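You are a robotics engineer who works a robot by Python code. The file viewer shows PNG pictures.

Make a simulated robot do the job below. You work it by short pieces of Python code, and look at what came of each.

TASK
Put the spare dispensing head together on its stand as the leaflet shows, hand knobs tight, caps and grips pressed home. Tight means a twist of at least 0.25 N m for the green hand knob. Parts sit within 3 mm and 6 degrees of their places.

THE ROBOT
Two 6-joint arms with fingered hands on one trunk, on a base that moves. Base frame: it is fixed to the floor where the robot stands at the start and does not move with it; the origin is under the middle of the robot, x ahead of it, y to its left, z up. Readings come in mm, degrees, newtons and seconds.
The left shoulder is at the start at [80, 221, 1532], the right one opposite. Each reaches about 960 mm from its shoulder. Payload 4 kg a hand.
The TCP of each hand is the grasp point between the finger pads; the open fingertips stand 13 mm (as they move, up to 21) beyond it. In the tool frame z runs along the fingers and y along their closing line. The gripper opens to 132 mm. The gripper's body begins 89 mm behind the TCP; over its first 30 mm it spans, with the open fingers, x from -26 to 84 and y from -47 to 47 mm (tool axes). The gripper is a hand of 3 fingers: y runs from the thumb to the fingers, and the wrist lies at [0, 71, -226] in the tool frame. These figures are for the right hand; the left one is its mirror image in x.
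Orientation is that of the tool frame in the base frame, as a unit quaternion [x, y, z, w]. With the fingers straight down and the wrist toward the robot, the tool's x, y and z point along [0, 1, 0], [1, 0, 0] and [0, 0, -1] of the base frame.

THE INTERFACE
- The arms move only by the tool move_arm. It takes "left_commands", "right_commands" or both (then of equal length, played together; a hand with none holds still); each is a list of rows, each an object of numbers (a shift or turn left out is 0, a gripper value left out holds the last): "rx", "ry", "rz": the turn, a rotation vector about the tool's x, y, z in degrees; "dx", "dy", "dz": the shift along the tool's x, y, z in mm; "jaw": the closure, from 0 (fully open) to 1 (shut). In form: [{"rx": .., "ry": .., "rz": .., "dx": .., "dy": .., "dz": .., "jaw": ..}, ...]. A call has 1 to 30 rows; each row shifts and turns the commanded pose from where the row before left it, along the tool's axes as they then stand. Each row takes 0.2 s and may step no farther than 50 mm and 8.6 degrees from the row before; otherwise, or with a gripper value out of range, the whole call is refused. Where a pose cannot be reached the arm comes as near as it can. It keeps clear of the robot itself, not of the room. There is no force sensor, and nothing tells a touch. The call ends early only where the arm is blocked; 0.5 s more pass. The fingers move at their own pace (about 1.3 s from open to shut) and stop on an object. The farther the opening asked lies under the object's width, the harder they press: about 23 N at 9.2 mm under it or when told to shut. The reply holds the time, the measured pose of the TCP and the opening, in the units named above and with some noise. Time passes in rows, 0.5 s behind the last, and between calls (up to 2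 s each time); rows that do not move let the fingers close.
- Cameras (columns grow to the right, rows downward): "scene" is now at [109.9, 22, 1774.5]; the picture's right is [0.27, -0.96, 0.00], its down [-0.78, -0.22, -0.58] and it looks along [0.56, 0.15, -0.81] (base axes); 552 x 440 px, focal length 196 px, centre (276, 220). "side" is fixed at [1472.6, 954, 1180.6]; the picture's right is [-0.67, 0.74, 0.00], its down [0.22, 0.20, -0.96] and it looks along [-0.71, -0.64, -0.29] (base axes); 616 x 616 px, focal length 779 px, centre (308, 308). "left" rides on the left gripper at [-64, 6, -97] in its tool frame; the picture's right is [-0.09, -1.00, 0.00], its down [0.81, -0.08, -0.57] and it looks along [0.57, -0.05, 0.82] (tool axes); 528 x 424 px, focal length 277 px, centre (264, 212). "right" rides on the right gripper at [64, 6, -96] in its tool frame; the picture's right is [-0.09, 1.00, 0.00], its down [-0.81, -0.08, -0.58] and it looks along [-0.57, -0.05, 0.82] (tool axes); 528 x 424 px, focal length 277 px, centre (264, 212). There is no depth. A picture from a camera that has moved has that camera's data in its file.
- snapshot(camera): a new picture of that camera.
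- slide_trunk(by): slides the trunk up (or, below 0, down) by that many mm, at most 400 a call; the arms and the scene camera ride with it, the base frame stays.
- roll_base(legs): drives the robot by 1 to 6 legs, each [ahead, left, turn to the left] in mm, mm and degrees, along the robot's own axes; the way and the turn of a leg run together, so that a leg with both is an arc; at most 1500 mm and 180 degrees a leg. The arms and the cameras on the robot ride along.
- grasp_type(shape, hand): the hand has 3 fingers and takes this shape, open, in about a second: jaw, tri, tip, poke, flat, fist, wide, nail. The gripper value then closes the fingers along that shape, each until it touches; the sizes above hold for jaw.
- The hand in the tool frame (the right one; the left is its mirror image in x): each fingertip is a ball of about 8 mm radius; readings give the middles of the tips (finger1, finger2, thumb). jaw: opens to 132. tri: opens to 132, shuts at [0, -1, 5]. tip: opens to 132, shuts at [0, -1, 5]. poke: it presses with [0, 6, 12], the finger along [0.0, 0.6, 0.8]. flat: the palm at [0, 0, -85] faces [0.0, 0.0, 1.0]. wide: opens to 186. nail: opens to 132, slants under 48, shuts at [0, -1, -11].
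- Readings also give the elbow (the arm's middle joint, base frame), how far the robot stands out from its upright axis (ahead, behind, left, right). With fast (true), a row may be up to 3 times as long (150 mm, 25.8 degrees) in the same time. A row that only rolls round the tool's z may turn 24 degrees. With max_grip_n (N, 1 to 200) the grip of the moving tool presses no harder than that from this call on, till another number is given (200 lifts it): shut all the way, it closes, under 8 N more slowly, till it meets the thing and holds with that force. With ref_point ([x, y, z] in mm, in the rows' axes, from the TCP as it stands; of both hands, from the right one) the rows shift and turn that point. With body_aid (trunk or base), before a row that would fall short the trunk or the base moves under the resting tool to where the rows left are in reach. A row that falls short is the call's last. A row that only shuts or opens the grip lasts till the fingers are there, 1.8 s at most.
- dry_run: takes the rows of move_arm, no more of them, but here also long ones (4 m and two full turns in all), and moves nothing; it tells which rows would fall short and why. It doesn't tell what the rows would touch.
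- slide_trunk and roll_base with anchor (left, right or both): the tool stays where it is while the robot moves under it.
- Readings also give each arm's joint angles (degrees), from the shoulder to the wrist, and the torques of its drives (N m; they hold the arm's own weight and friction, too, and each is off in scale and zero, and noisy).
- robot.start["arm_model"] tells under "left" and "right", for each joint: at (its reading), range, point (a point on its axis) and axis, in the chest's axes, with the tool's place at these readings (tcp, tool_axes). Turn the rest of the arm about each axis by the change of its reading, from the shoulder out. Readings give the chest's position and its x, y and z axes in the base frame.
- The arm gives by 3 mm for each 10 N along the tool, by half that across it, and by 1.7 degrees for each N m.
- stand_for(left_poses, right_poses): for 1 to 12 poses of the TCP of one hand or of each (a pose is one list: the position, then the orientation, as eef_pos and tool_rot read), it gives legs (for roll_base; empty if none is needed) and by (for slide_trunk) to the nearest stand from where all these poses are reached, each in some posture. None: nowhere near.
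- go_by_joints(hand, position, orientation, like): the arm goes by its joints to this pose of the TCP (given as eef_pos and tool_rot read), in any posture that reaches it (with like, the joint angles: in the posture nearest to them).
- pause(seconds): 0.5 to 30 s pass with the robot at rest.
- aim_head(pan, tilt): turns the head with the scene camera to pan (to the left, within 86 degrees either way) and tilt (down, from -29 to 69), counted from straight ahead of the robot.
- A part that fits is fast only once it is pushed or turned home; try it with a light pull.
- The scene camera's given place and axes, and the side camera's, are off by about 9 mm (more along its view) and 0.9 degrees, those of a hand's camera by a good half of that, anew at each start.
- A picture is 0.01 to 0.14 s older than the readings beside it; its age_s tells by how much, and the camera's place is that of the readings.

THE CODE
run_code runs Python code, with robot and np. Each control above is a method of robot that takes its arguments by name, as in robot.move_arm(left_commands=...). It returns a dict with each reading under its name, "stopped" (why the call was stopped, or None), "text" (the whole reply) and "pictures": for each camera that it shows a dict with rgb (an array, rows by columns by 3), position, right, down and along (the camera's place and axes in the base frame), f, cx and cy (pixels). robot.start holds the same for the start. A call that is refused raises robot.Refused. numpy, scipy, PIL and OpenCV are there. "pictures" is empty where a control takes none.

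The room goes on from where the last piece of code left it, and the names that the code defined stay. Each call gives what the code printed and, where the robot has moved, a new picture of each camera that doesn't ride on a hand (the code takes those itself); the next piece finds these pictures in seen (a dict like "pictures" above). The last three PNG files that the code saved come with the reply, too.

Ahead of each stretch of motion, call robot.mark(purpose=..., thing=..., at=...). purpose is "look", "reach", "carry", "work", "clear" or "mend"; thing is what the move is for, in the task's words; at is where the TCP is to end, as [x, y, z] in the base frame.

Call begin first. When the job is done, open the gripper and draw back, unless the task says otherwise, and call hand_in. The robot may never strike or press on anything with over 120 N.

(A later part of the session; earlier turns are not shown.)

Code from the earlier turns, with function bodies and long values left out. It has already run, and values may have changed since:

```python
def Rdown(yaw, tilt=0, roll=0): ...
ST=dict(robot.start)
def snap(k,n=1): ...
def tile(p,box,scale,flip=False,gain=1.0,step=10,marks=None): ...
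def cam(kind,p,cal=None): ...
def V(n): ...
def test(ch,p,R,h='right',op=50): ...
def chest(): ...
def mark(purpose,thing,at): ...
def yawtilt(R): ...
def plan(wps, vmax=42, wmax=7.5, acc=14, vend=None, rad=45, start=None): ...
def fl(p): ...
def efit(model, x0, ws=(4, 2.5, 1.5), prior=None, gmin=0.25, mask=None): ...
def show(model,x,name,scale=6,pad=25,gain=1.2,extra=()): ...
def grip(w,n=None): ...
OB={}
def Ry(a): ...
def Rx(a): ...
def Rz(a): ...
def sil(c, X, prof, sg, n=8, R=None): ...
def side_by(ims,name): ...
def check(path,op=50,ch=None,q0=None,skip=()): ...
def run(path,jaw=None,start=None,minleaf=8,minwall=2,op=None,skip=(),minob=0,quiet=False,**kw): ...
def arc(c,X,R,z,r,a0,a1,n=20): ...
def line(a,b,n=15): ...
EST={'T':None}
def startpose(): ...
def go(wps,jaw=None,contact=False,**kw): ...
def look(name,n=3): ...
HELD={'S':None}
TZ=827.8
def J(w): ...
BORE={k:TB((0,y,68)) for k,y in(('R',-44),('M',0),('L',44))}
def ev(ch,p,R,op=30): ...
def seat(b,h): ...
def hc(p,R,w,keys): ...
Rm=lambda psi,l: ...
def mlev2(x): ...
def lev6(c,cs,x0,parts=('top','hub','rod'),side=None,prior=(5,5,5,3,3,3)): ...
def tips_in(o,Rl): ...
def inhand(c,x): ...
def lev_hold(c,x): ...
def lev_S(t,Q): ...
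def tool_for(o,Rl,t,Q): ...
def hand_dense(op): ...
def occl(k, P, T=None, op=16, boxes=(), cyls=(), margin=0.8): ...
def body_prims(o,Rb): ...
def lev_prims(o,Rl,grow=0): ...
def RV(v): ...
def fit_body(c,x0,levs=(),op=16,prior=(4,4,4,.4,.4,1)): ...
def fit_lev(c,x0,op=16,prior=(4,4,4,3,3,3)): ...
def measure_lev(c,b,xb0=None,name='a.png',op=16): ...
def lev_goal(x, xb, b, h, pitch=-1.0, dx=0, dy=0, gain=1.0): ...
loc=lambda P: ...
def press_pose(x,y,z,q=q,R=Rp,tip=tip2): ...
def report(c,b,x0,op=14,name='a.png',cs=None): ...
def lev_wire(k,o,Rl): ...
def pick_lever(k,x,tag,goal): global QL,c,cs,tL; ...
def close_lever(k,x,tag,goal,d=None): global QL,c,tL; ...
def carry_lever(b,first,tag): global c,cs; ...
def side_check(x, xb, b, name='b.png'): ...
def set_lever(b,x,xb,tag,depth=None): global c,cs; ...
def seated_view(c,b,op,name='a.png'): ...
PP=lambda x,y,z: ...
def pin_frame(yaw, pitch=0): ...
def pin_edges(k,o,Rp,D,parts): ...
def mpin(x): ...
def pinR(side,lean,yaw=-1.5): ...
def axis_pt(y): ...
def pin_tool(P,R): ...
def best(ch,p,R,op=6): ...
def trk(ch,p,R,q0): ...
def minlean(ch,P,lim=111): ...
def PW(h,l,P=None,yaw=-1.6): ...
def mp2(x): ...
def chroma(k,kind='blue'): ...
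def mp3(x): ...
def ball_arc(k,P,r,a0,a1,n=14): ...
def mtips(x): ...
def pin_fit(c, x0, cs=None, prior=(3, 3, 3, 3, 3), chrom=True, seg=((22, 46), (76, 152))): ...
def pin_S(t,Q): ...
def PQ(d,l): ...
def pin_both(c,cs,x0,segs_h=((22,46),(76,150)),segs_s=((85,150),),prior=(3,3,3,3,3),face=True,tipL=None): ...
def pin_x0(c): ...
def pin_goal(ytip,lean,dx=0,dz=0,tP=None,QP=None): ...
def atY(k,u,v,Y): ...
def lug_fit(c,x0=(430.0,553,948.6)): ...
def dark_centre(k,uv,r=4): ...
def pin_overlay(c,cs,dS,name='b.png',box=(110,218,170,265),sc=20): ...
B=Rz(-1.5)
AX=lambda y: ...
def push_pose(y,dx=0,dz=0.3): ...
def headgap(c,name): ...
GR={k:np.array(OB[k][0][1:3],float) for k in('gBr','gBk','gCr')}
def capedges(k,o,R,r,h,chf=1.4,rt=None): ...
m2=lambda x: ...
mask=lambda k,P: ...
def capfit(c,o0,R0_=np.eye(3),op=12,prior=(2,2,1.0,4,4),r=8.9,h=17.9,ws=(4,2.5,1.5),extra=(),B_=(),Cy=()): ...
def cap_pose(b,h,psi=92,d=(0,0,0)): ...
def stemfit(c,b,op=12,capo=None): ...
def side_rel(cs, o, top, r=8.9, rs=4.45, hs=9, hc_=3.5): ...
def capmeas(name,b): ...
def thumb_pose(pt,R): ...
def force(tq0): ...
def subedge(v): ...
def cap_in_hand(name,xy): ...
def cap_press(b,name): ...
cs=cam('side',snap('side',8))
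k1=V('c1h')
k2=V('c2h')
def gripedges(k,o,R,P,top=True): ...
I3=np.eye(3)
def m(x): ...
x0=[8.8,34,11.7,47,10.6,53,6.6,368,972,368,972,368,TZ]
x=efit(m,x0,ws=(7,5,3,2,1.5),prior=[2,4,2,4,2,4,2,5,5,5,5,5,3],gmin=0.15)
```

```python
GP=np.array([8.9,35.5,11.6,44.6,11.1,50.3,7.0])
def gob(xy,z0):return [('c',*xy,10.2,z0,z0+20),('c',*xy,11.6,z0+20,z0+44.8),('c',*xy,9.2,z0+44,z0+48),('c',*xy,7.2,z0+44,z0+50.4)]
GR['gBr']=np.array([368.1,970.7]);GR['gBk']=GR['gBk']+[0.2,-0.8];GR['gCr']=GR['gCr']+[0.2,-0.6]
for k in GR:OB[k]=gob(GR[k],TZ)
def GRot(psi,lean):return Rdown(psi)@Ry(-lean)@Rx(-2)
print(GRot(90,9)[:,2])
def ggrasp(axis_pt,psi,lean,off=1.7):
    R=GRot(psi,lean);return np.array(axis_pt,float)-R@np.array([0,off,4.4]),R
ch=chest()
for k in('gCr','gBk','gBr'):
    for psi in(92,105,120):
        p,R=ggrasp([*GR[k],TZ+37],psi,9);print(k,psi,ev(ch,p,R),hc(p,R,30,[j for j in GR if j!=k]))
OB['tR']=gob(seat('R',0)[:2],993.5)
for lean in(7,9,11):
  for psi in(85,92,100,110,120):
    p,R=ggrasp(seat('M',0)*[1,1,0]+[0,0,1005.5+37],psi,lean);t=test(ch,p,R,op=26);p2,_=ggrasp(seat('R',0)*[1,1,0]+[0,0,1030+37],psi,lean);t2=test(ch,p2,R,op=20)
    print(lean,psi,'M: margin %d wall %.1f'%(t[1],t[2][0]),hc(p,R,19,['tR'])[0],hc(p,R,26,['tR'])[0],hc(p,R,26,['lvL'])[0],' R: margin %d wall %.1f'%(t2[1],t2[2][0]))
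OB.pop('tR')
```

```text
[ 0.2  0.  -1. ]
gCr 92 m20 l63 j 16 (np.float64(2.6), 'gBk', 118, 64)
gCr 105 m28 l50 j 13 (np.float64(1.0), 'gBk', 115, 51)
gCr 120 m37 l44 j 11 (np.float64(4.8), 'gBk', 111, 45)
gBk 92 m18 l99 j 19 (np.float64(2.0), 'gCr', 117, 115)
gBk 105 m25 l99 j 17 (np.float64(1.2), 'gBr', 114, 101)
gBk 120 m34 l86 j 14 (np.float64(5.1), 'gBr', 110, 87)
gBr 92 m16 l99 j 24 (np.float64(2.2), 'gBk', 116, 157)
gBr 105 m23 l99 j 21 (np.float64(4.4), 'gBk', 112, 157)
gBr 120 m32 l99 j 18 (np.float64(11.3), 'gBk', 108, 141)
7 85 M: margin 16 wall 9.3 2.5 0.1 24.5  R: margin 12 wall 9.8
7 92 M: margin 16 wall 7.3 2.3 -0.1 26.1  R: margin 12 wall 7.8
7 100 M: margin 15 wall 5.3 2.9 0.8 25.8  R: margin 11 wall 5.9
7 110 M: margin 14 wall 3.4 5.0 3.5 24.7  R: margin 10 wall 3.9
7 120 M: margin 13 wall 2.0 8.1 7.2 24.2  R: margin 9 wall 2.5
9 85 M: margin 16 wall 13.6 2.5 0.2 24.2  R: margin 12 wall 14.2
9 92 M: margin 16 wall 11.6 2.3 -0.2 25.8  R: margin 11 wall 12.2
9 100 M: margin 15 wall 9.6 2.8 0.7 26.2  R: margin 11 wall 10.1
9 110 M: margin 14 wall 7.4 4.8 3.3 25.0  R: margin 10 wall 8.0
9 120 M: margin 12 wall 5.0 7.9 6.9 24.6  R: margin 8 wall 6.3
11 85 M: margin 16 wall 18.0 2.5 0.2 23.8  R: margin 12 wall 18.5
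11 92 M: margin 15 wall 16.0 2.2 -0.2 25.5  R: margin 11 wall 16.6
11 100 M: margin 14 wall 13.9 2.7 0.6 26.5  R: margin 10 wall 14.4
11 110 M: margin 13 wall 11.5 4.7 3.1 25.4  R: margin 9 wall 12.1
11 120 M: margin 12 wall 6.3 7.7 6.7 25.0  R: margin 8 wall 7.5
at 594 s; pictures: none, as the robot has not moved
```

```python
p,R=startpose();pg,Rg=ggrasp([*GR['gCr'],TZ+37],132,10,off=2.0)
wps=[(p+[0,0,38],R),(np.array([418,720,1012.]),GRot(106,4)),(pg+[6,-8,85],GRot(128,9)),(pg+[0,0,30],Rg)]
st=startpose();path=plan(wps,start=st,rad=20);c_=check(path[2:],32);print(len(path),c_,check.tr[:,7].round())
assert c_['margin']>=5 and min(list(c_['near'].values())+[99])>4 and c_['leaf']>20
mark('reach','cream grip',pg)
r=go(wps,rad=20,op=32,jaw=lambda n:[1.0]*2+[J(32)]*(n-2),minob=-10,max_grip_n=9)
def grip_on_tray(name,k,op=32,ws=(8,5,3,1.5),pz=0.3):
    c=look(name);m=lambda x:gripedges(c,x,I3,GP);mask=lambda k_,P:occl(k_,P,c['tool'],op,[],[])
    x=efit(m,[*GR[k],TZ],ws=ws,prior=[5,5,pz],mask=mask,gmin=0.15);p,R=startpose();t=R.T@(x+[0,0,37]-p);print(x,efit.info,'grasp point in tool',t)
    show(lambda y:[(k_,P[mask(k_,P)]) for k_,P in m(y) if mask(k_,P).sum()>1],x,'a.png',scale=5,pad=50);return x,t
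x,t=grip_on_tray('g1h','gCr')
```

```text
11 {'n': 9, 'err': 0.0, 'margin': 19, 'wall': 35, 'leaf': 39, 'q': array([  62.,    9.,   90.,  -29.,  -74., -114.]), 'near': {}} [19. 19. 19. 22. 26. 29. 34. 39. 41.]
{'n': 11, 'err': 0.0, 'margin': 19, 'wall': 28, 'leaf': 39, 'q': array([  62.,    9.,   90.,  -29.,  -74., -114.]), 'near': {'pM': 1.2, 'pL': 5.2}}
tcp [366.6 848.2 900.9] yaw/tilt/roll [132.1   6.    8.2] w 31.3 tips [[11.6, 23.4, 4.9], [-12.0, 24.9, 5.1], [0.1, -24.9, 2.8]] err [ 1.5 -2.   1.8] [ 0.   0.1 -0.2]
sensed - aim [ 0.9 -1.8  1.6]
[363.1 849.  830.5] n 92/92 med 0.28 grasp point in tool [ 7.6  0.8 32. ]
at 597 s; pictures: scene, side, a.png
```

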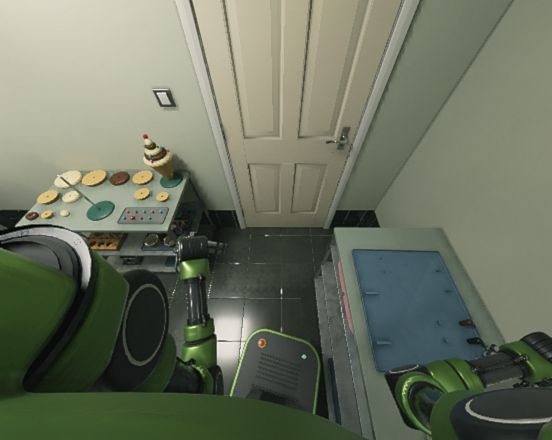

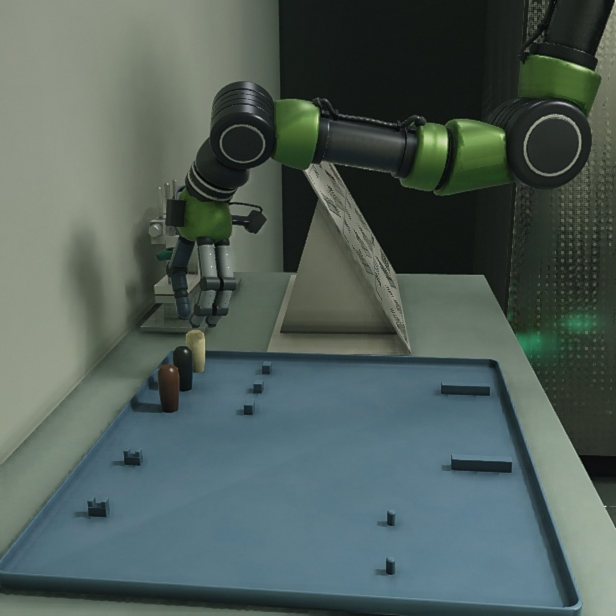

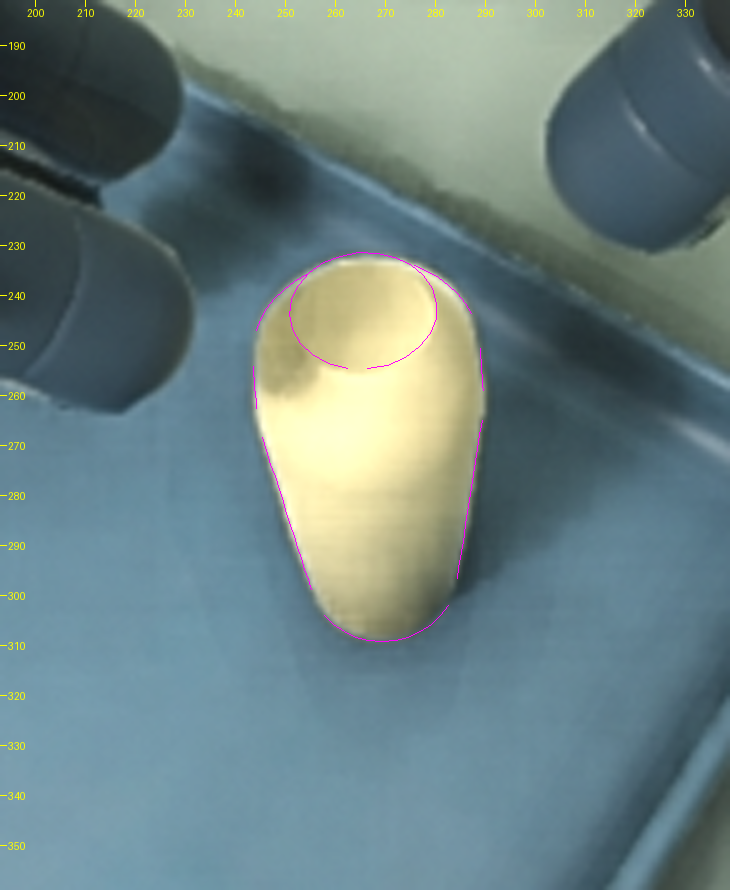

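```python
c=V('g1h');m=lambda x:gripedges(c,[x[0],x[1],TZ+0.5],I3,GP+np.array([1,0,1,0,1,1,1])*x[2])
x=efit(m,[364,851,0.2],ws=(5,3,1.5),prior=[5,5,1]);print(x,efit.info)
GR['gCr']=x[:2].copy();pg,Rg=ggrasp([*GR['gCr'],TZ+37],132,10,off=2.0)
p,R=startpose();print(p,pg)
r=go([(pg+[0,0,16],Rg),(pg,Rg)],vmax=14,op=32,jaw=J(28),skip=('gCr',),rad=6)
def grip_on_tray(name,k,op=32,ws=(8,5,3,1.5)):
    c=look(name);m=lambda x:gripedges(c,[x[0],x[1],TZ+0.5],I3,GP+np.array([1,0,1,0,1,1,1])*x[2]);mask=lambda k_,P:occl(k_,P,c['tool'],op,[],[])
    x=efit(m,[*GR[k],0],ws=ws,prior=[5,5,0.5],mask=mask,gmin=0.15);p,R=startpose();t=R.T@(np.r_[x[:2],TZ+37.5]-p);print(x,efit.info,'grasp point in tool',t)
    show(lambda y:[(k_,P[mask(k_,P)]) for k_,P in m(y) if mask(k_,P).sum()>1],x,'a.png',scale=5,pad=40);return x,t
x,t=grip_on_tray('g1g','gCr',28,ws=(5,3,1.5))
```

```text
[364.3 850.    0.3] n 92/92 med 0.22
[365.8 848.8 900.3] [365.1 847.9 869.1]
{'n': 3, 'err': 0.0, 'margin': 42, 'wall': 100, 'leaf': 33, 'q': array([  62.,    9.,   86.,  -30.,  -70., -112.]), 'near': {}}
tcp [364.6 849.5 869.5] yaw/tilt/roll [132.7   5.8   8.2] w 27.1 tips [[12.2, 21.9, 6.4], [-12.0, 21.5, 6.0], [0.4, -23.2, 3.4]] err [-0.5  1.6  0.4] [-0.   0.2  0.4]
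sensed - aim [-0.7  1.7 -0.3]
[363.7 848.7   0.1] n 92/92 med 0.33 grasp point in tool [1.5 0.4 3.4]
at 598 s; pictures: scene, side, a.png
```

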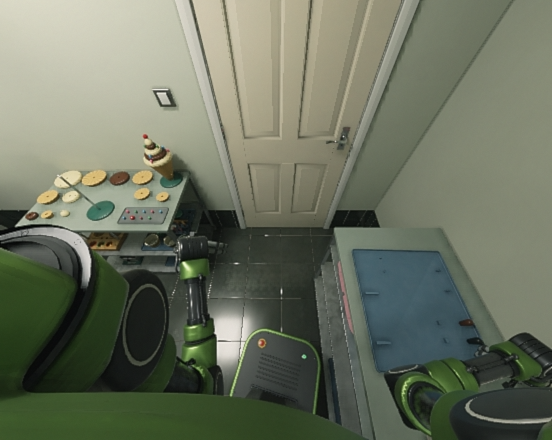

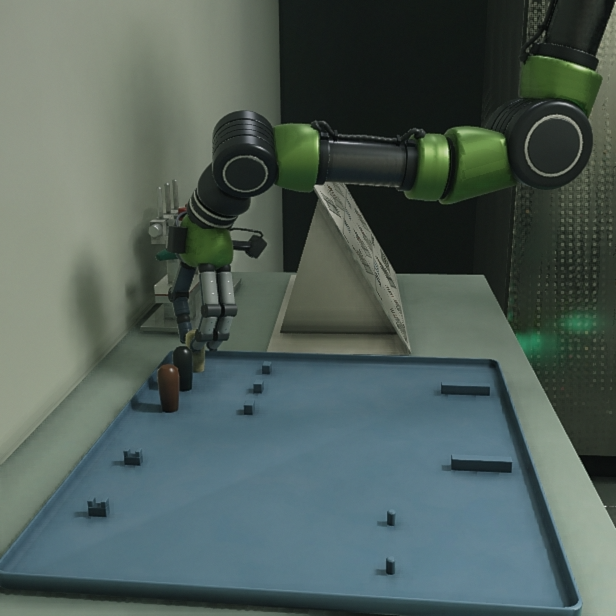

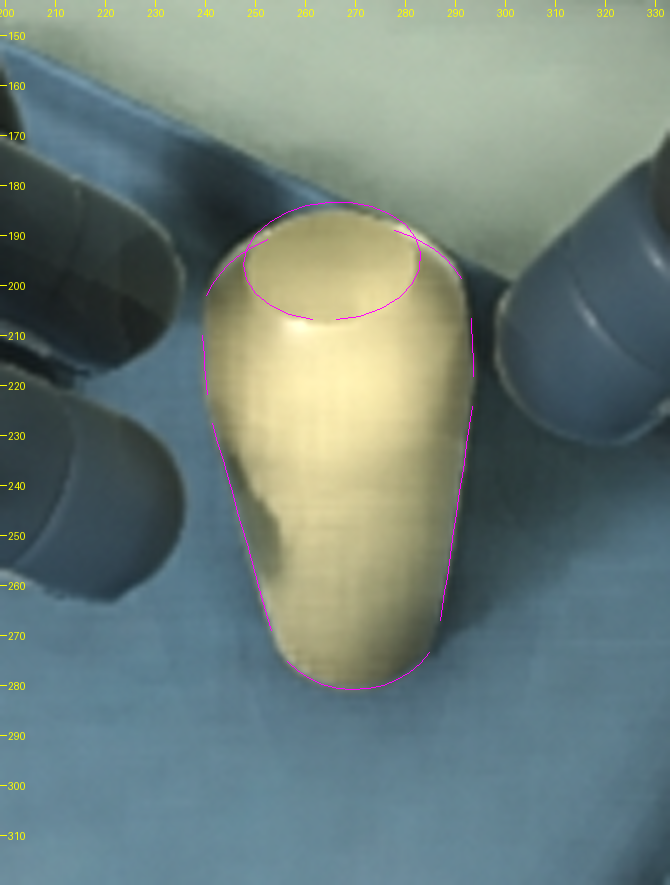

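```python
p,R=startpose();p1=p+R@np.array([0.7,-1.3,0.2])
r=run([(p1,R)],[J(24)],start=(p,R),op=28,skip=('gCr',));EST['T']=(p1,R)
grip(13.5,9);c=look('g1c')
p,R=startpose();mark('carry','cream grip',seat('R',115))
r=go([(p+[0,0,20],R)],vmax=10,acc=6,op=19,skip=('gCr',))
c=look('g1l');cs=cam('side',snap('side',5))
side_by([tile(fl(V(n)),(215,170,320,295),5,gain=1.0) for n in('g1c','g1l')]+[tile(cs,(170,300,230,380),8,gain=1.3)],'a.png')
```

```text
{'n': 1, 'err': 0.0, 'margin': 45, 'wall': 101, 'leaf': 32, 'q': array([  62.,    9.,   86.,  -30.,  -69., -112.]), 'near': {}}
tcp [365.6 849.1 868.5] yaw/tilt/roll [132.6   5.8   8.2] w 23.0 tips [[11.8, 19.2, 4.2], [-12.4, 20.7, 4.9], [-0.2, -20.4, 4.2]] err [ 0.5  1.6 -0. ] [0.  0.1 0.1]
grip: tcp [365.4 848.6 868.6] yaw/tilt/roll [132.6   5.8   8.2] w 18.5 tips [[12.4, 16.0, 5.4], [-12.0, 15.9, 5.3], [-0.2, -17.1, 2.8]] None
{'n': 3, 'err': 0.0, 'margin': 43, 'wall': 102, 'leaf': 33, 'q': array([  62.,    9.,   90.,  -29.,  -72., -114.]), 'near': {}}
tcp [364.8 847.2 886.8] yaw/tilt/roll [132.6   5.8   8.2] w 18.1 tips [[12.4, 16.0, 5.4], [-12.0, 15.9, 5.3], [-0.2, -17.1, 2.8]] err [-0.3 -0.4 -1.7] [0.  0.1 0.1]
sensed - aim [ 0.3 -0.3 -0.9]
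at 601 s; pictures: scene, side, a.png
```

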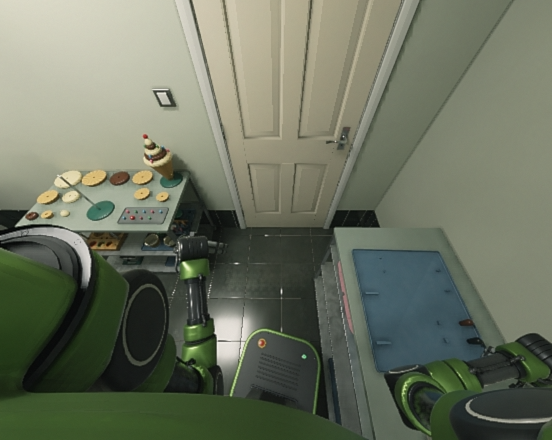

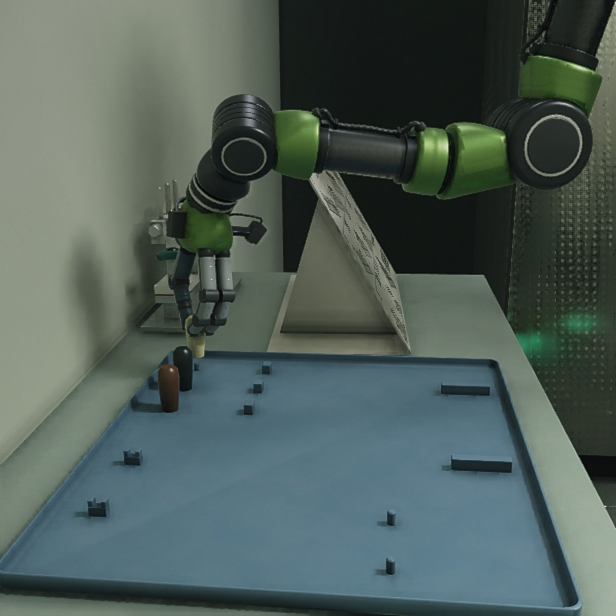

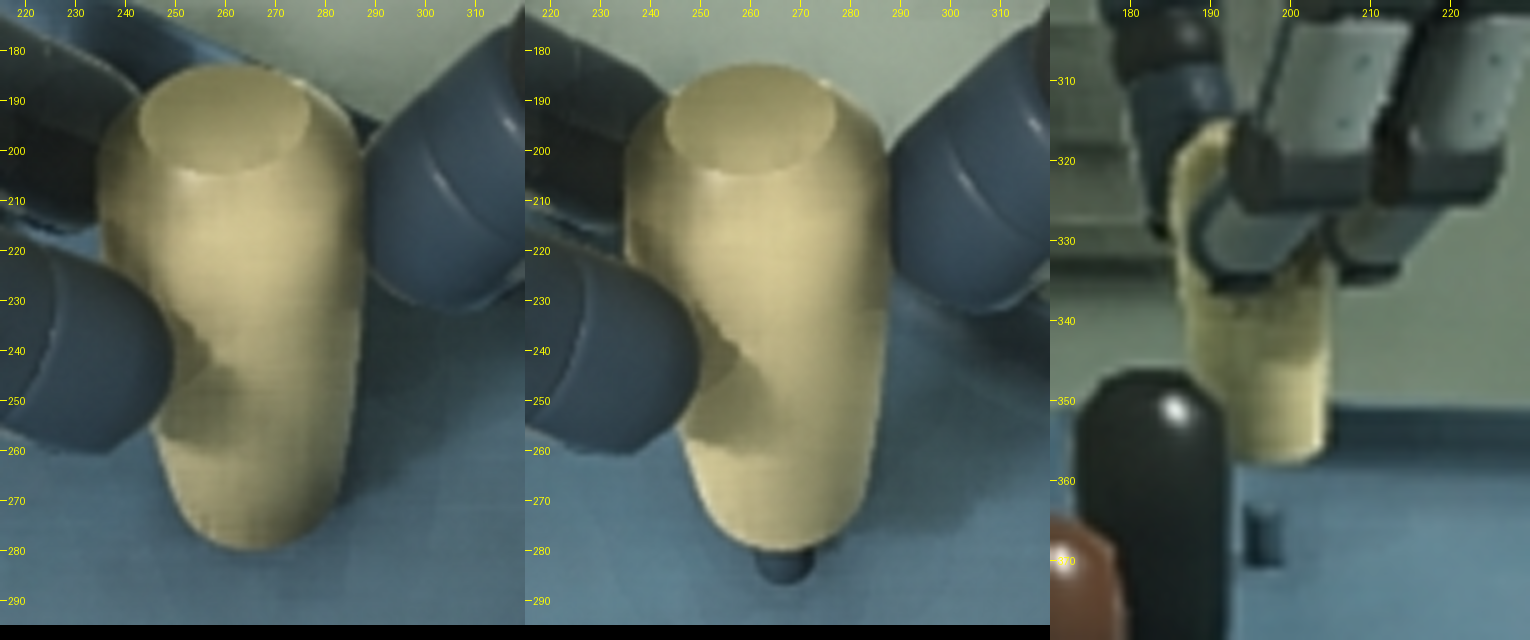

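```python
def gripfit(c,o0,R0_,op=18,prior=(2,2,0.05,4,4,0.5),ws=(4,2.5,1.5),extra=(),B_=(),Cy=()):
    def m(x):
        Rc=RV([x[3],x[4],0])@R0_;o=np.array(x[:3])-Rc[:,2]*37;P=GP+np.array([1,0,1,0,1,1,1])*x[5];M=gripedges(c,o,Rc,P)
        for k in extra:M+=gripedges(k,o,Rc,P)
        return M
    mask=lambda k,P:occl(k,P,c['tool'],op,list(B_),list(Cy))
    x=efit(m,[*(np.array(o0)+R0_[:,2]*37),0,0,0],ws=ws,prior=list(prior),mask=mask,gmin=0.12)
    Rc=RV([x[3],x[4],0])@R0_
    return np.array(x[:3])-Rc[:,2]*37,Rc,x,(lambda y:[(k,P[mask(k,P)]) for k,P in m(y) if mask(k,P).sum()>1])
p,R=startpose();o0=p+R@np.array([0,2.0,4.4])-[0,0,37]
for pz in(0.02,3):
    o,Rc,x,m=gripfit(c,o0,I3,prior=(2,2,pz,4,4,0.3));print(o,x[3:],efit.info,'grasp pt in tool',R.T@(x[:3]-p),'bottom',R.T@(o-p))
show(m,x,'a.png',scale=6,pad=20)
```

```text
[363.8 849.1 846.7] [-1.1  0.6  0.1] n 83/92 med 0.31 grasp pt in tool [-0.1  2.4  4.4] bottom [ 7.   0.8 40.7]
[361.9 847.4 850.3] [-0.2 -0.4 -0.3] n 83/92 med 0.26 grasp pt in tool [2.6 2.6 0.3] bottom [ 8.9  1.  36.7]
at 601 s; pictures: a.png
```

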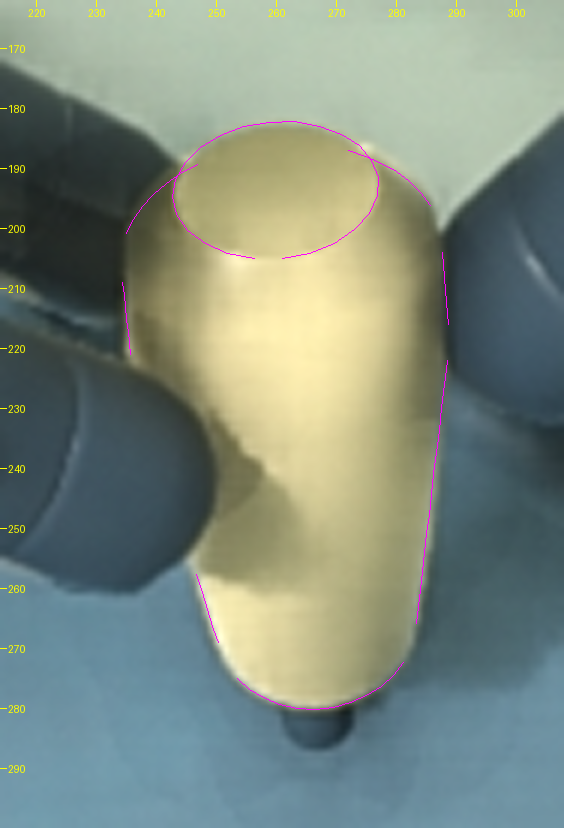

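```python
OB.pop('gCr')
def set_grip_hold(gp):
    global GT,GRr,GPSI
    p,R=startpose();GRr=R.copy();dn=R.T@np.array([0,0,-1.]);GT=np.array(gp)+37*dn;GPSI=yawtilt(R)[0]
    HELD['S']=np.array([[*(GT-dn*z),r] for z,r in((4,4),(9,9.5),(20,10.4),(32,11.6),(40,11))])
set_grip_hold([-0.1,2.4,4.4]);print(GT,GPSI)
ROD=69.0
def grip_pose(b,h,psi,d=(0,0,0)):
    R=Rz(psi-GPSI)@GRr;return seat(b,ROD+h)+np.array(d)-R@GT,R
p,R=startpose();ph,Rh=grip_pose('R',6,96)
wps=[(p+[6,-4,50],R),(np.array([420,740,1040.]),Rz(112-GPSI)@GRr),(np.array([446,590,1078.]),Rz(98-GPSI)@GRr),(ph+[-4,16,9],Rh),(ph,Rh)]
st=startpose();path=plan(wps,start=st,vmax=40,acc=10,vend=8,rad=35);c_=check(path,18);print(len(path),c_,check.tr[:,7].round())
assert c_['margin']>=6 and min(c_['near'].values())>4 and c_['wall']>8
mark('carry','cream grip',ph)
r=go(wps,vmax=40,acc=10,vend=8,op=18,rad=35)
c=look('gR1');cs=cam('side',snap('side',6))
side_by([tile(fl(c),(150,150,370,380),4,gain=1.2,step=20),tile(cs,(140,130,215,230),9,gain=1.3)],'a.png')
```

```text
[ 6.2  1.1 40.8] 132.5746287765149
15 {'n': 15, 'err': 0.0, 'margin': 11, 'wall': 13, 'leaf': 36, 'q': array([  96.,   38.,   74.,  -30.,  -86., -118.]), 'near': {'lvR': 5.5}} [41. 39. 35. 31. 27. 23. 21. 20. 20. 20. 18. 15. 13. 12. 11.]
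{'n': 15, 'err': 0.0, 'margin': 11, 'wall': 13, 'leaf': 36, 'q': array([  96.,   38.,   74.,  -30.,  -86., -118.]), 'near': {'lvR': 5.5}}
tcp [ 464.1  505.9 1063.7] yaw/tilt/roll [96.   9.9  3.1] w 18.0 tips [[12.4, 16.0, 5.4], [-12.0, 15.9, 5.3], [-0.2, -17.1, 2.8]] err [-0.4  0.6 -0.9] [ 0.1 -0.3 -0.1]
sensed - aim [-0.2 -0.5 -0.9]
at 605 s; pictures: scene, side, a.png
```

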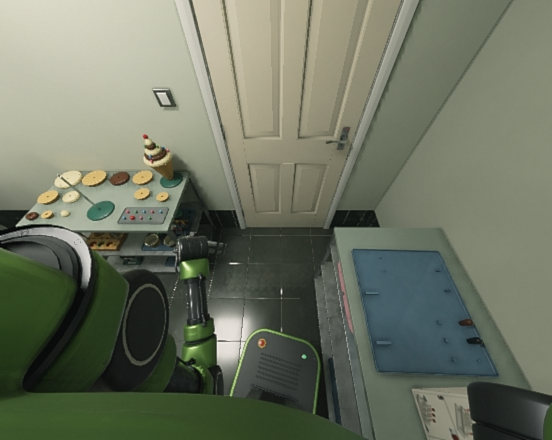

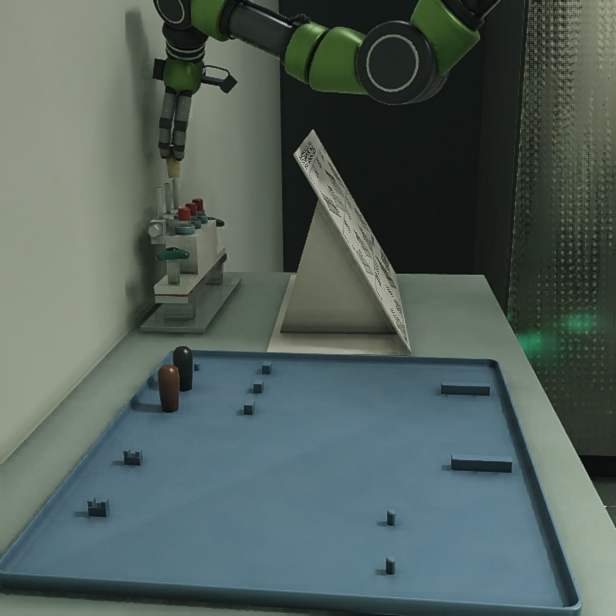

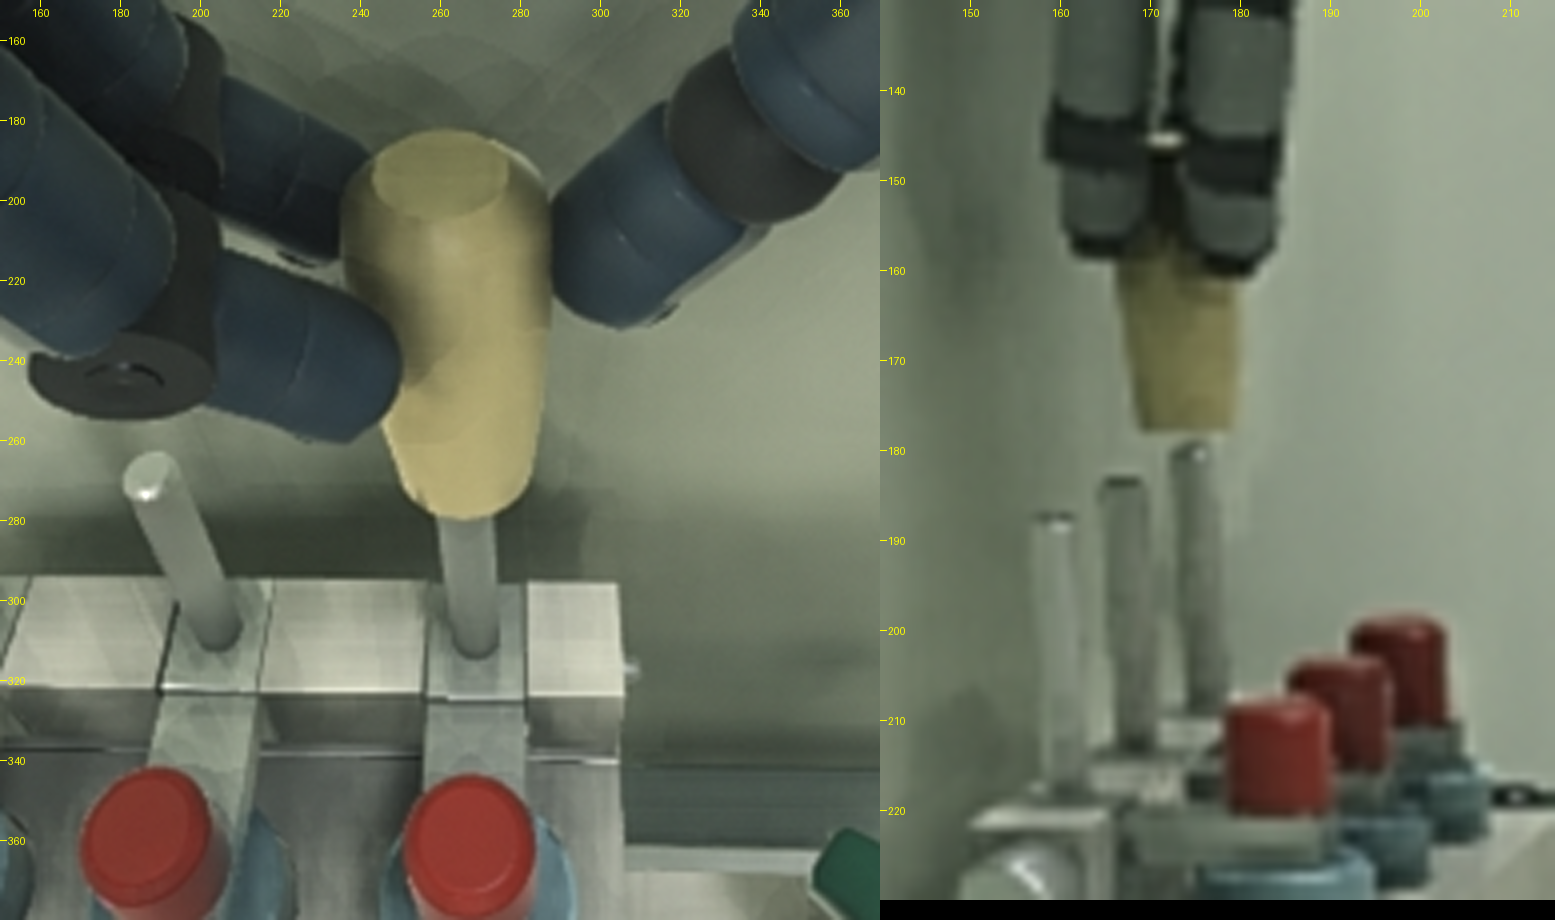

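```python
def rodfit(c,b,op=18,go_=None,others=()):
    j='RML'.index(b)-1
    def m(x):
        o=np.array(x[:3]);T=lambda P:np.asarray(P,float)@B.T+o     # o: foot of the rod on the hub
        M=[(c,sil(c,o+[0,x[3],0],((1,x[4]),(44,x[4])),sg,n=22)) for sg in(-1,1)]+[(c,arc(c,o+[0,x[3],0],I3,0,x[4],-60,60,8))]
        for y0,y1 in((-68,-52.7),(-35.4,-8.6),(8.6,35.4),(52.7,68)):
            y0-=44*j;y1-=44*j
            if min(abs(y0),abs(y1))<60:M+=[(c,T(line((sx,y0+1.5,0.2),(sx,y1-1.5,0.2),8))) for sx in(-9.9,10.1)]+[(c,T(line((-8.5,y,0.2),(8.5,y,0.2),6))) for y in(y0,y1)]
        return M
    Cy=([] if go_ is None else [(go_,9.6,0,14),(go_,11.8,14,50)])+[(o_,r_,z0,z1) for o_ in others for r_,z0,z1 in((10.5,0,20),(12,20,50))]+[(seat(b_,22),4.6,0,47) for b_ in'RML' if b_!=b]
    mask=lambda k,P:occl(k,P,c['tool'],op,[],Cy)
    x=efit(m,[*seat(b,22.1),0,4.3],ws=(4,2.5,1.5,1.2),prior=[3,3,2,0.5,0.4],mask=mask,gmin=0.1)
    return x,(lambda y:[(k,P[mask(k,P)]) for k,P in m(y) if mask(k,P).sum()>1])
def side_grip(cs,o,top,rs=4.3):
    d=np.array(top)-cs['position'];d[2]=0;d/=np.linalg.norm(d);e=np.array([-d[1],d[0],0]);e*=np.sign(e[0])
    Rt=lambda a:RV(np.cross([0,0,1],e)*a)
    ms=lambda x:[(cs,sil(cs,top+e*x[0]+[0,0,x[1]],((-34,rs),(-2,rs)),sg,n=18,R=Rt(x[2]))) for sg in(-1,1)]+[(cs,arc(cs,top+e*x[0]+[0,0,x[1]],I3,0,rs-0.9,140,220,6))]
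    xs=efit(ms,[0,0,0],ws=(2.5,1.5,1),prior=[3,3,1],gmin=0.06);i1=efit.info
    mc=lambda x:[(cs,sil(cs,o+e*x[0]+[0,0,x[1]],((1,8.98),(24,10.7)),sg,n=14,R=Rt(x[2]))) for sg in(-1,1)]+[(cs,arc(cs,o+e*x[0]+[0,0,x[1]],Rt(x[2]),0,8.9,-50,50,8))]
    xc=efit(mc,[*xs[:2],0],ws=(2.5,1.5,1),prior=[3,3,3],gmin=0.06)
    rel=(o+e*xc[0]+[0,0,xc[1]])-(top+e*xs[0]+[0,0,xs[1]])
    print('side: across',round(rel@e,2),'up',round(rel[2],2),'tilts rod/grip (top to wall +)',round(xs[2],1),round(xc[2],1),i1,efit.info)
    return ms(xs)+mc(xc)
def gripmeas(name,b,others=(),new=True):
    c=look(name) if new else V(name);cs=cam('side',snap('side',6));p,R=startpose();o0=p+R@GT
    o,Rc,x,m=gripfit(c,o0,I3,prior=(2,2,0.02,4,4,0.3));print('grip tilt',x[3:5],efit.info,'bottom in tool',R.T@(o-p))
    xb,mb=rodfit(c,b,go_=o,others=others);print('rod foot',xb,efit.info)
    top=xb[:3]+[0,xb[3],ROD-22.1];print('hand: grip - rod top',o-top,' nominal',o0-top)
    Ms=side_grip(cs,o,top)
    show(lambda y:m(x)+mb(xb)+Ms,x,'a.png',scale=6,pad=10);return c,cs,o,top
c,cs,o,top=gripmeas('gR1','R',new=False)
```

```text
grip tilt [-0.2  1.1] n 83/92 med 0.19 bottom in tool [ 7.   0.9 40.7]
rod foot [465.1 508.2 970.2   0.    4.1] n 127/136 med 0.14
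hand: grip - rod top [-0.8 -0.8  5.6]  nominal [-0.1 -0.6  5.6]
side: across 0.71 up 3.42 tilts rod/grip (top to wall +) -0.4 0.8 n 42/42 med 0.23 n 36/36 med 0.09
at 605 s; pictures: a.png
```

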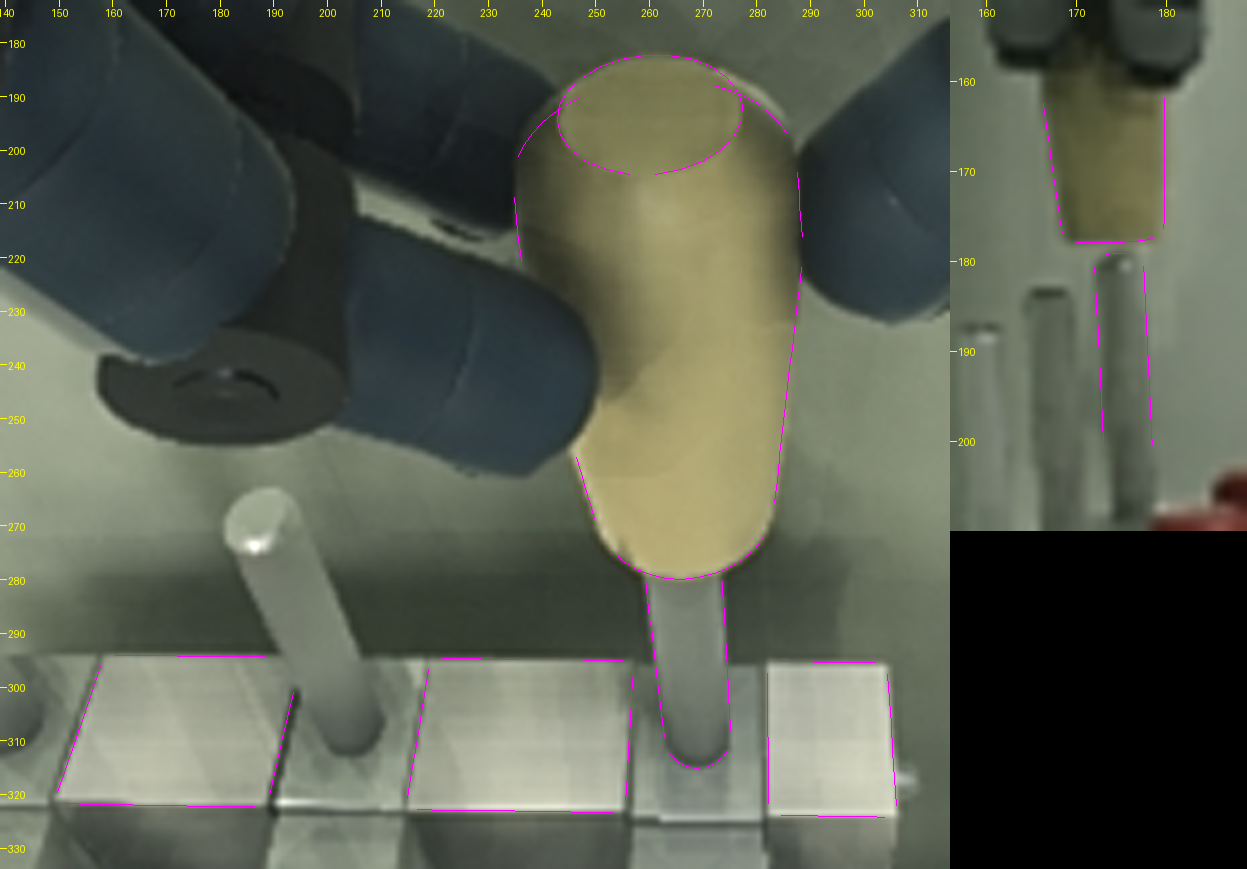

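```python
p,R=startpose();tq0=np.array(ST['right_joint torques']);d=np.array([-0.5,0.7,0]);PH=p.copy()
mark('work','cream grip',p+d+[0,0,-27])
r=go([(p+d+[0,0,-2],R),(p+d+[0,0,-16.5],R)],vmax=6,op=18,contact=True,minob=-20,rad=1)
print('force',force(tq0))
c=look('gR2');cs=cam('side',snap('side',5))
side_by([tile(fl(c),(200,170,330,330),5,gain=1.2,step=20),tile(cs,(145,140,205,225),10,gain=1.3)],'a.png')
```

```text
{'n': 3, 'err': 0.0, 'margin': 11, 'wall': 14, 'leaf': 62, 'q': array([  96.,   37.,   74.,  -29.,  -85., -117.]), 'near': {'lvR': -11.7}}
tcp [ 464.7  506.6 1046. ] yaw/tilt/roll [96.   9.9  3.1] w 16.9 tips [[11.3, 14.6, 4.0], [-12.0, 15.5, 4.7], [-0.2, -14.6, 2.8]] err [ 0.9  0.9 -1.5] [ 0.  -0.1 -0. ]
sensed - aim [ 0.6  0.8 -0.7]
force [-0.6  0.1  0.4]
at 606 s; pictures: scene, side, a.png
```

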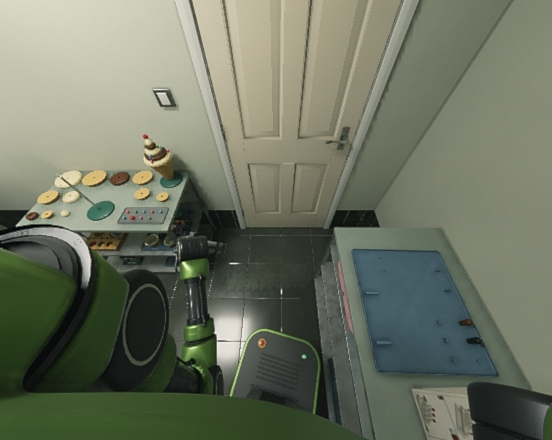

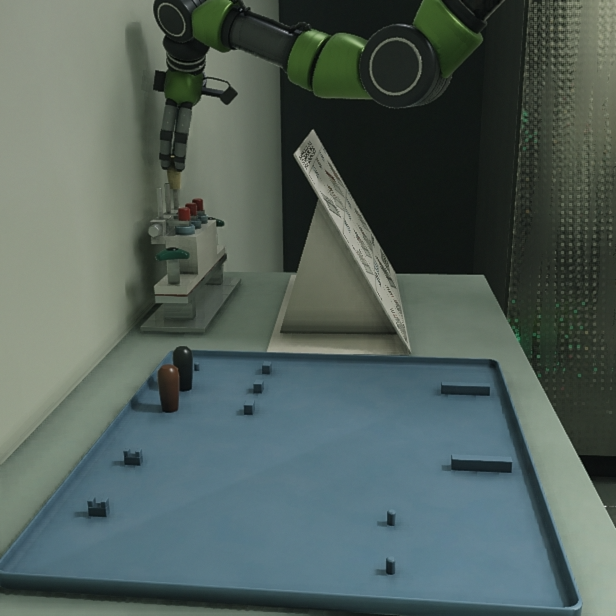

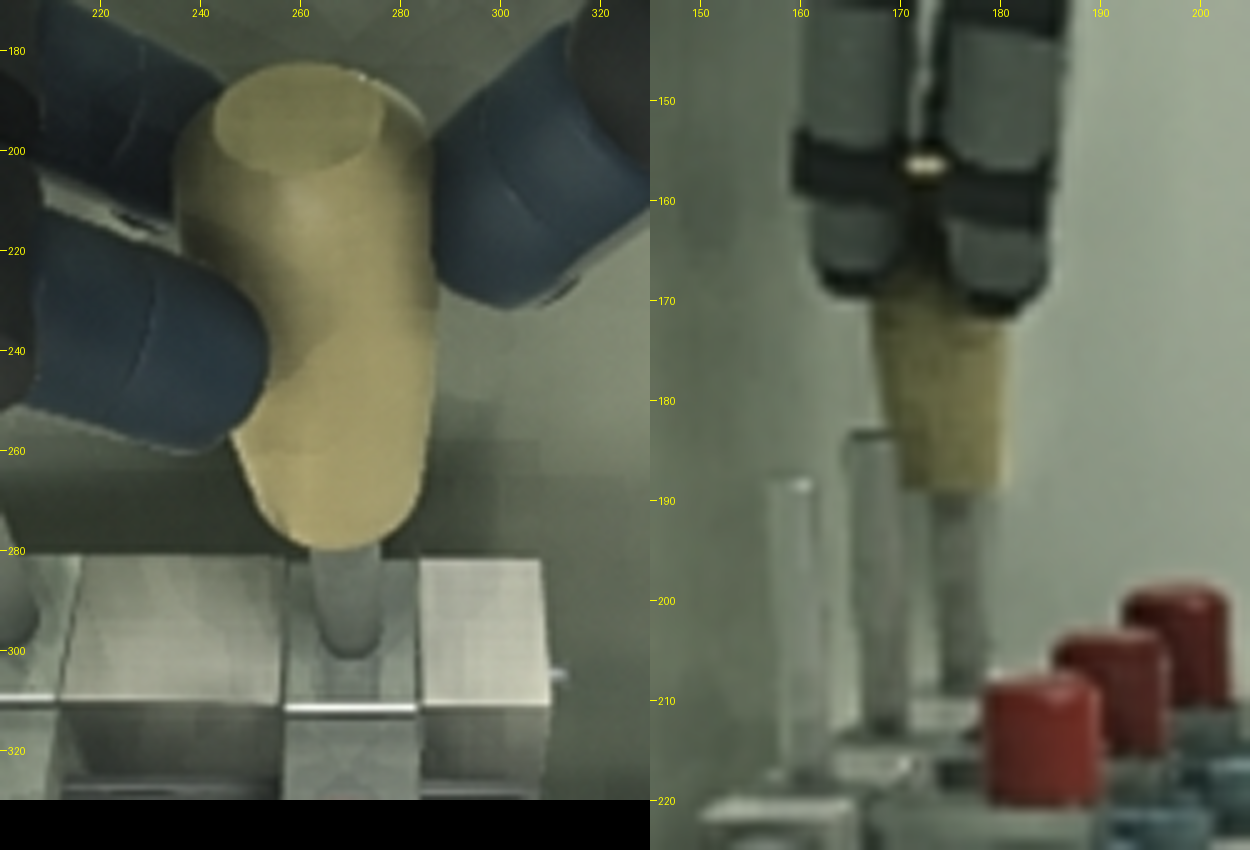

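```python
p,R=startpose()
r=go([(p+[-0.4,-0.4,-10],R)],vmax=5,op=18,contact=True,minob=-25,rad=1)
print('force',force(tq0))
c=look('gR3');cs=cam('side',snap('side',5))
side_by([tile(fl(c),(200,160,330,320),5,gain=1.2,step=20),tile(cs,(145,140,205,225),10,gain=1.3)],'a.png')
```

```text
{'n': 3, 'err': 0.0, 'margin': 11, 'wall': 14, 'leaf': 59, 'q': array([  96.,   36.,   73.,  -30.,  -83., -116.]), 'near': {'lvR': -12.8}}
tcp [ 464.1  504.8 1045.8] yaw/tilt/roll [96.  10.3  3.1] w 16.7 tips [[11.3, 14.6, 4.0], [-12.0, 15.5, 4.7], [-0.9, -14.0, 3.2]] err [ 0.7 -0.5  8.3] [-0.  -0.5  0. ]
sensed - aim [ 0.8 -0.5  7.8]
force [ 0.5  0.2 11.5]
at 607 s; pictures: scene, side, a.png
```

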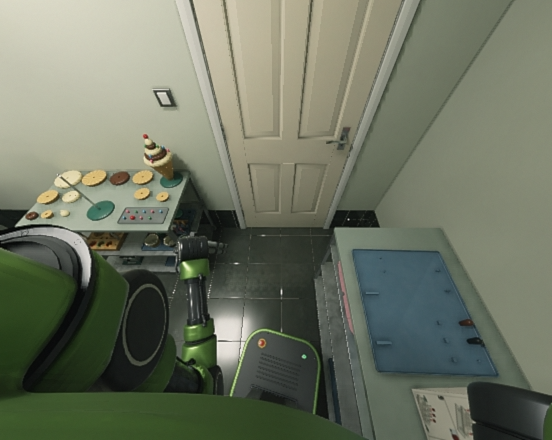

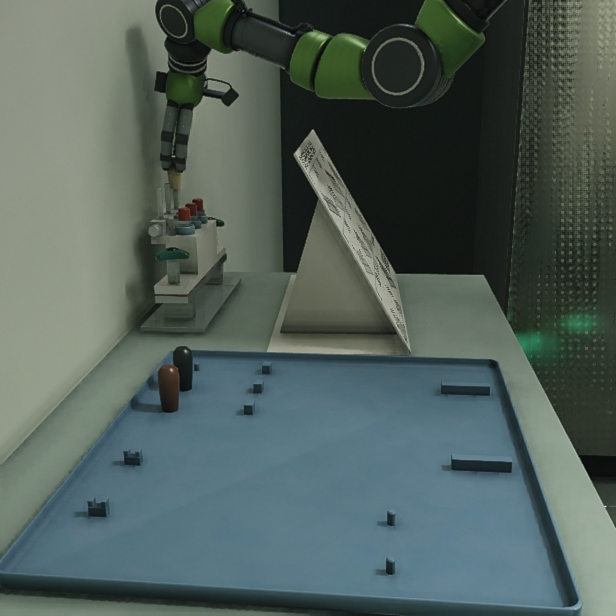

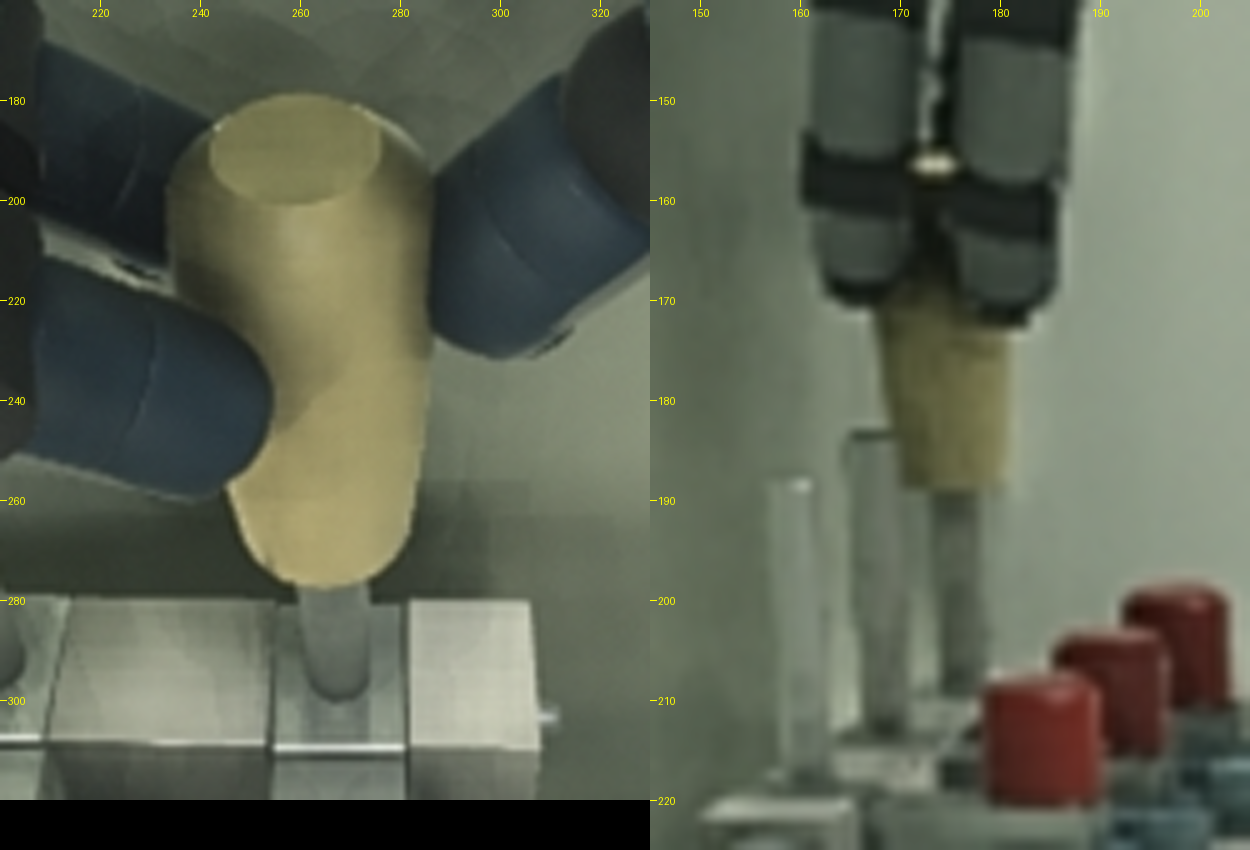

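```python
cs1=cs;grip(8.0,22);print('force',force(tq0))
p,R=startpose()
r=go([(p+[-0.8,0,-9],R)],vmax=4,op=16,contact=True,minob=-35,rad=1)
print('force',force(tq0))
c=look('gR4');cs=cam('side',snap('side',5))
side_by([tile(fl(c),(200,160,330,320),5,gain=1.2,step=20)]+[tile(k,(155,145,200,220),10,gain=1.3) for k in(cs1,cs)],'a.png')
```

```text
grip: tcp [ 464.1  504.9 1045.4] yaw/tilt/roll [96.  10.3  3.1] w 17.1 tips [[11.7, 13.2, 3.5], [-12.1, 14.7, 4.2], [0.2, -12.5, 2.3]] None
force [ 0.6  0.5 11. ]
{'n': 3, 'err': 0.0, 'margin': 11, 'wall': 15, 'leaf': 57, 'q': array([  96.,   36.,   72.,  -30.,  -82., -115.]), 'near': {'lvR': -13.2, 'lvM': 11.8}}
tcp [ 461.4  505.7 1042.4] yaw/tilt/roll [96.2 10.7  3.1] w 17.3 tips [[11.7, 13.2, 3.5], [-12.1, 14.7, 4.2], [0.2, -12.5, 2.3]] err [-1.2  0.5 13.9] [-0.1 -0.9  0.2]
sensed - aim [ 0.   0.5 14.7]
force [ 0.3  2.  24.2]
at 609 s; pictures: scene, side, a.png
```

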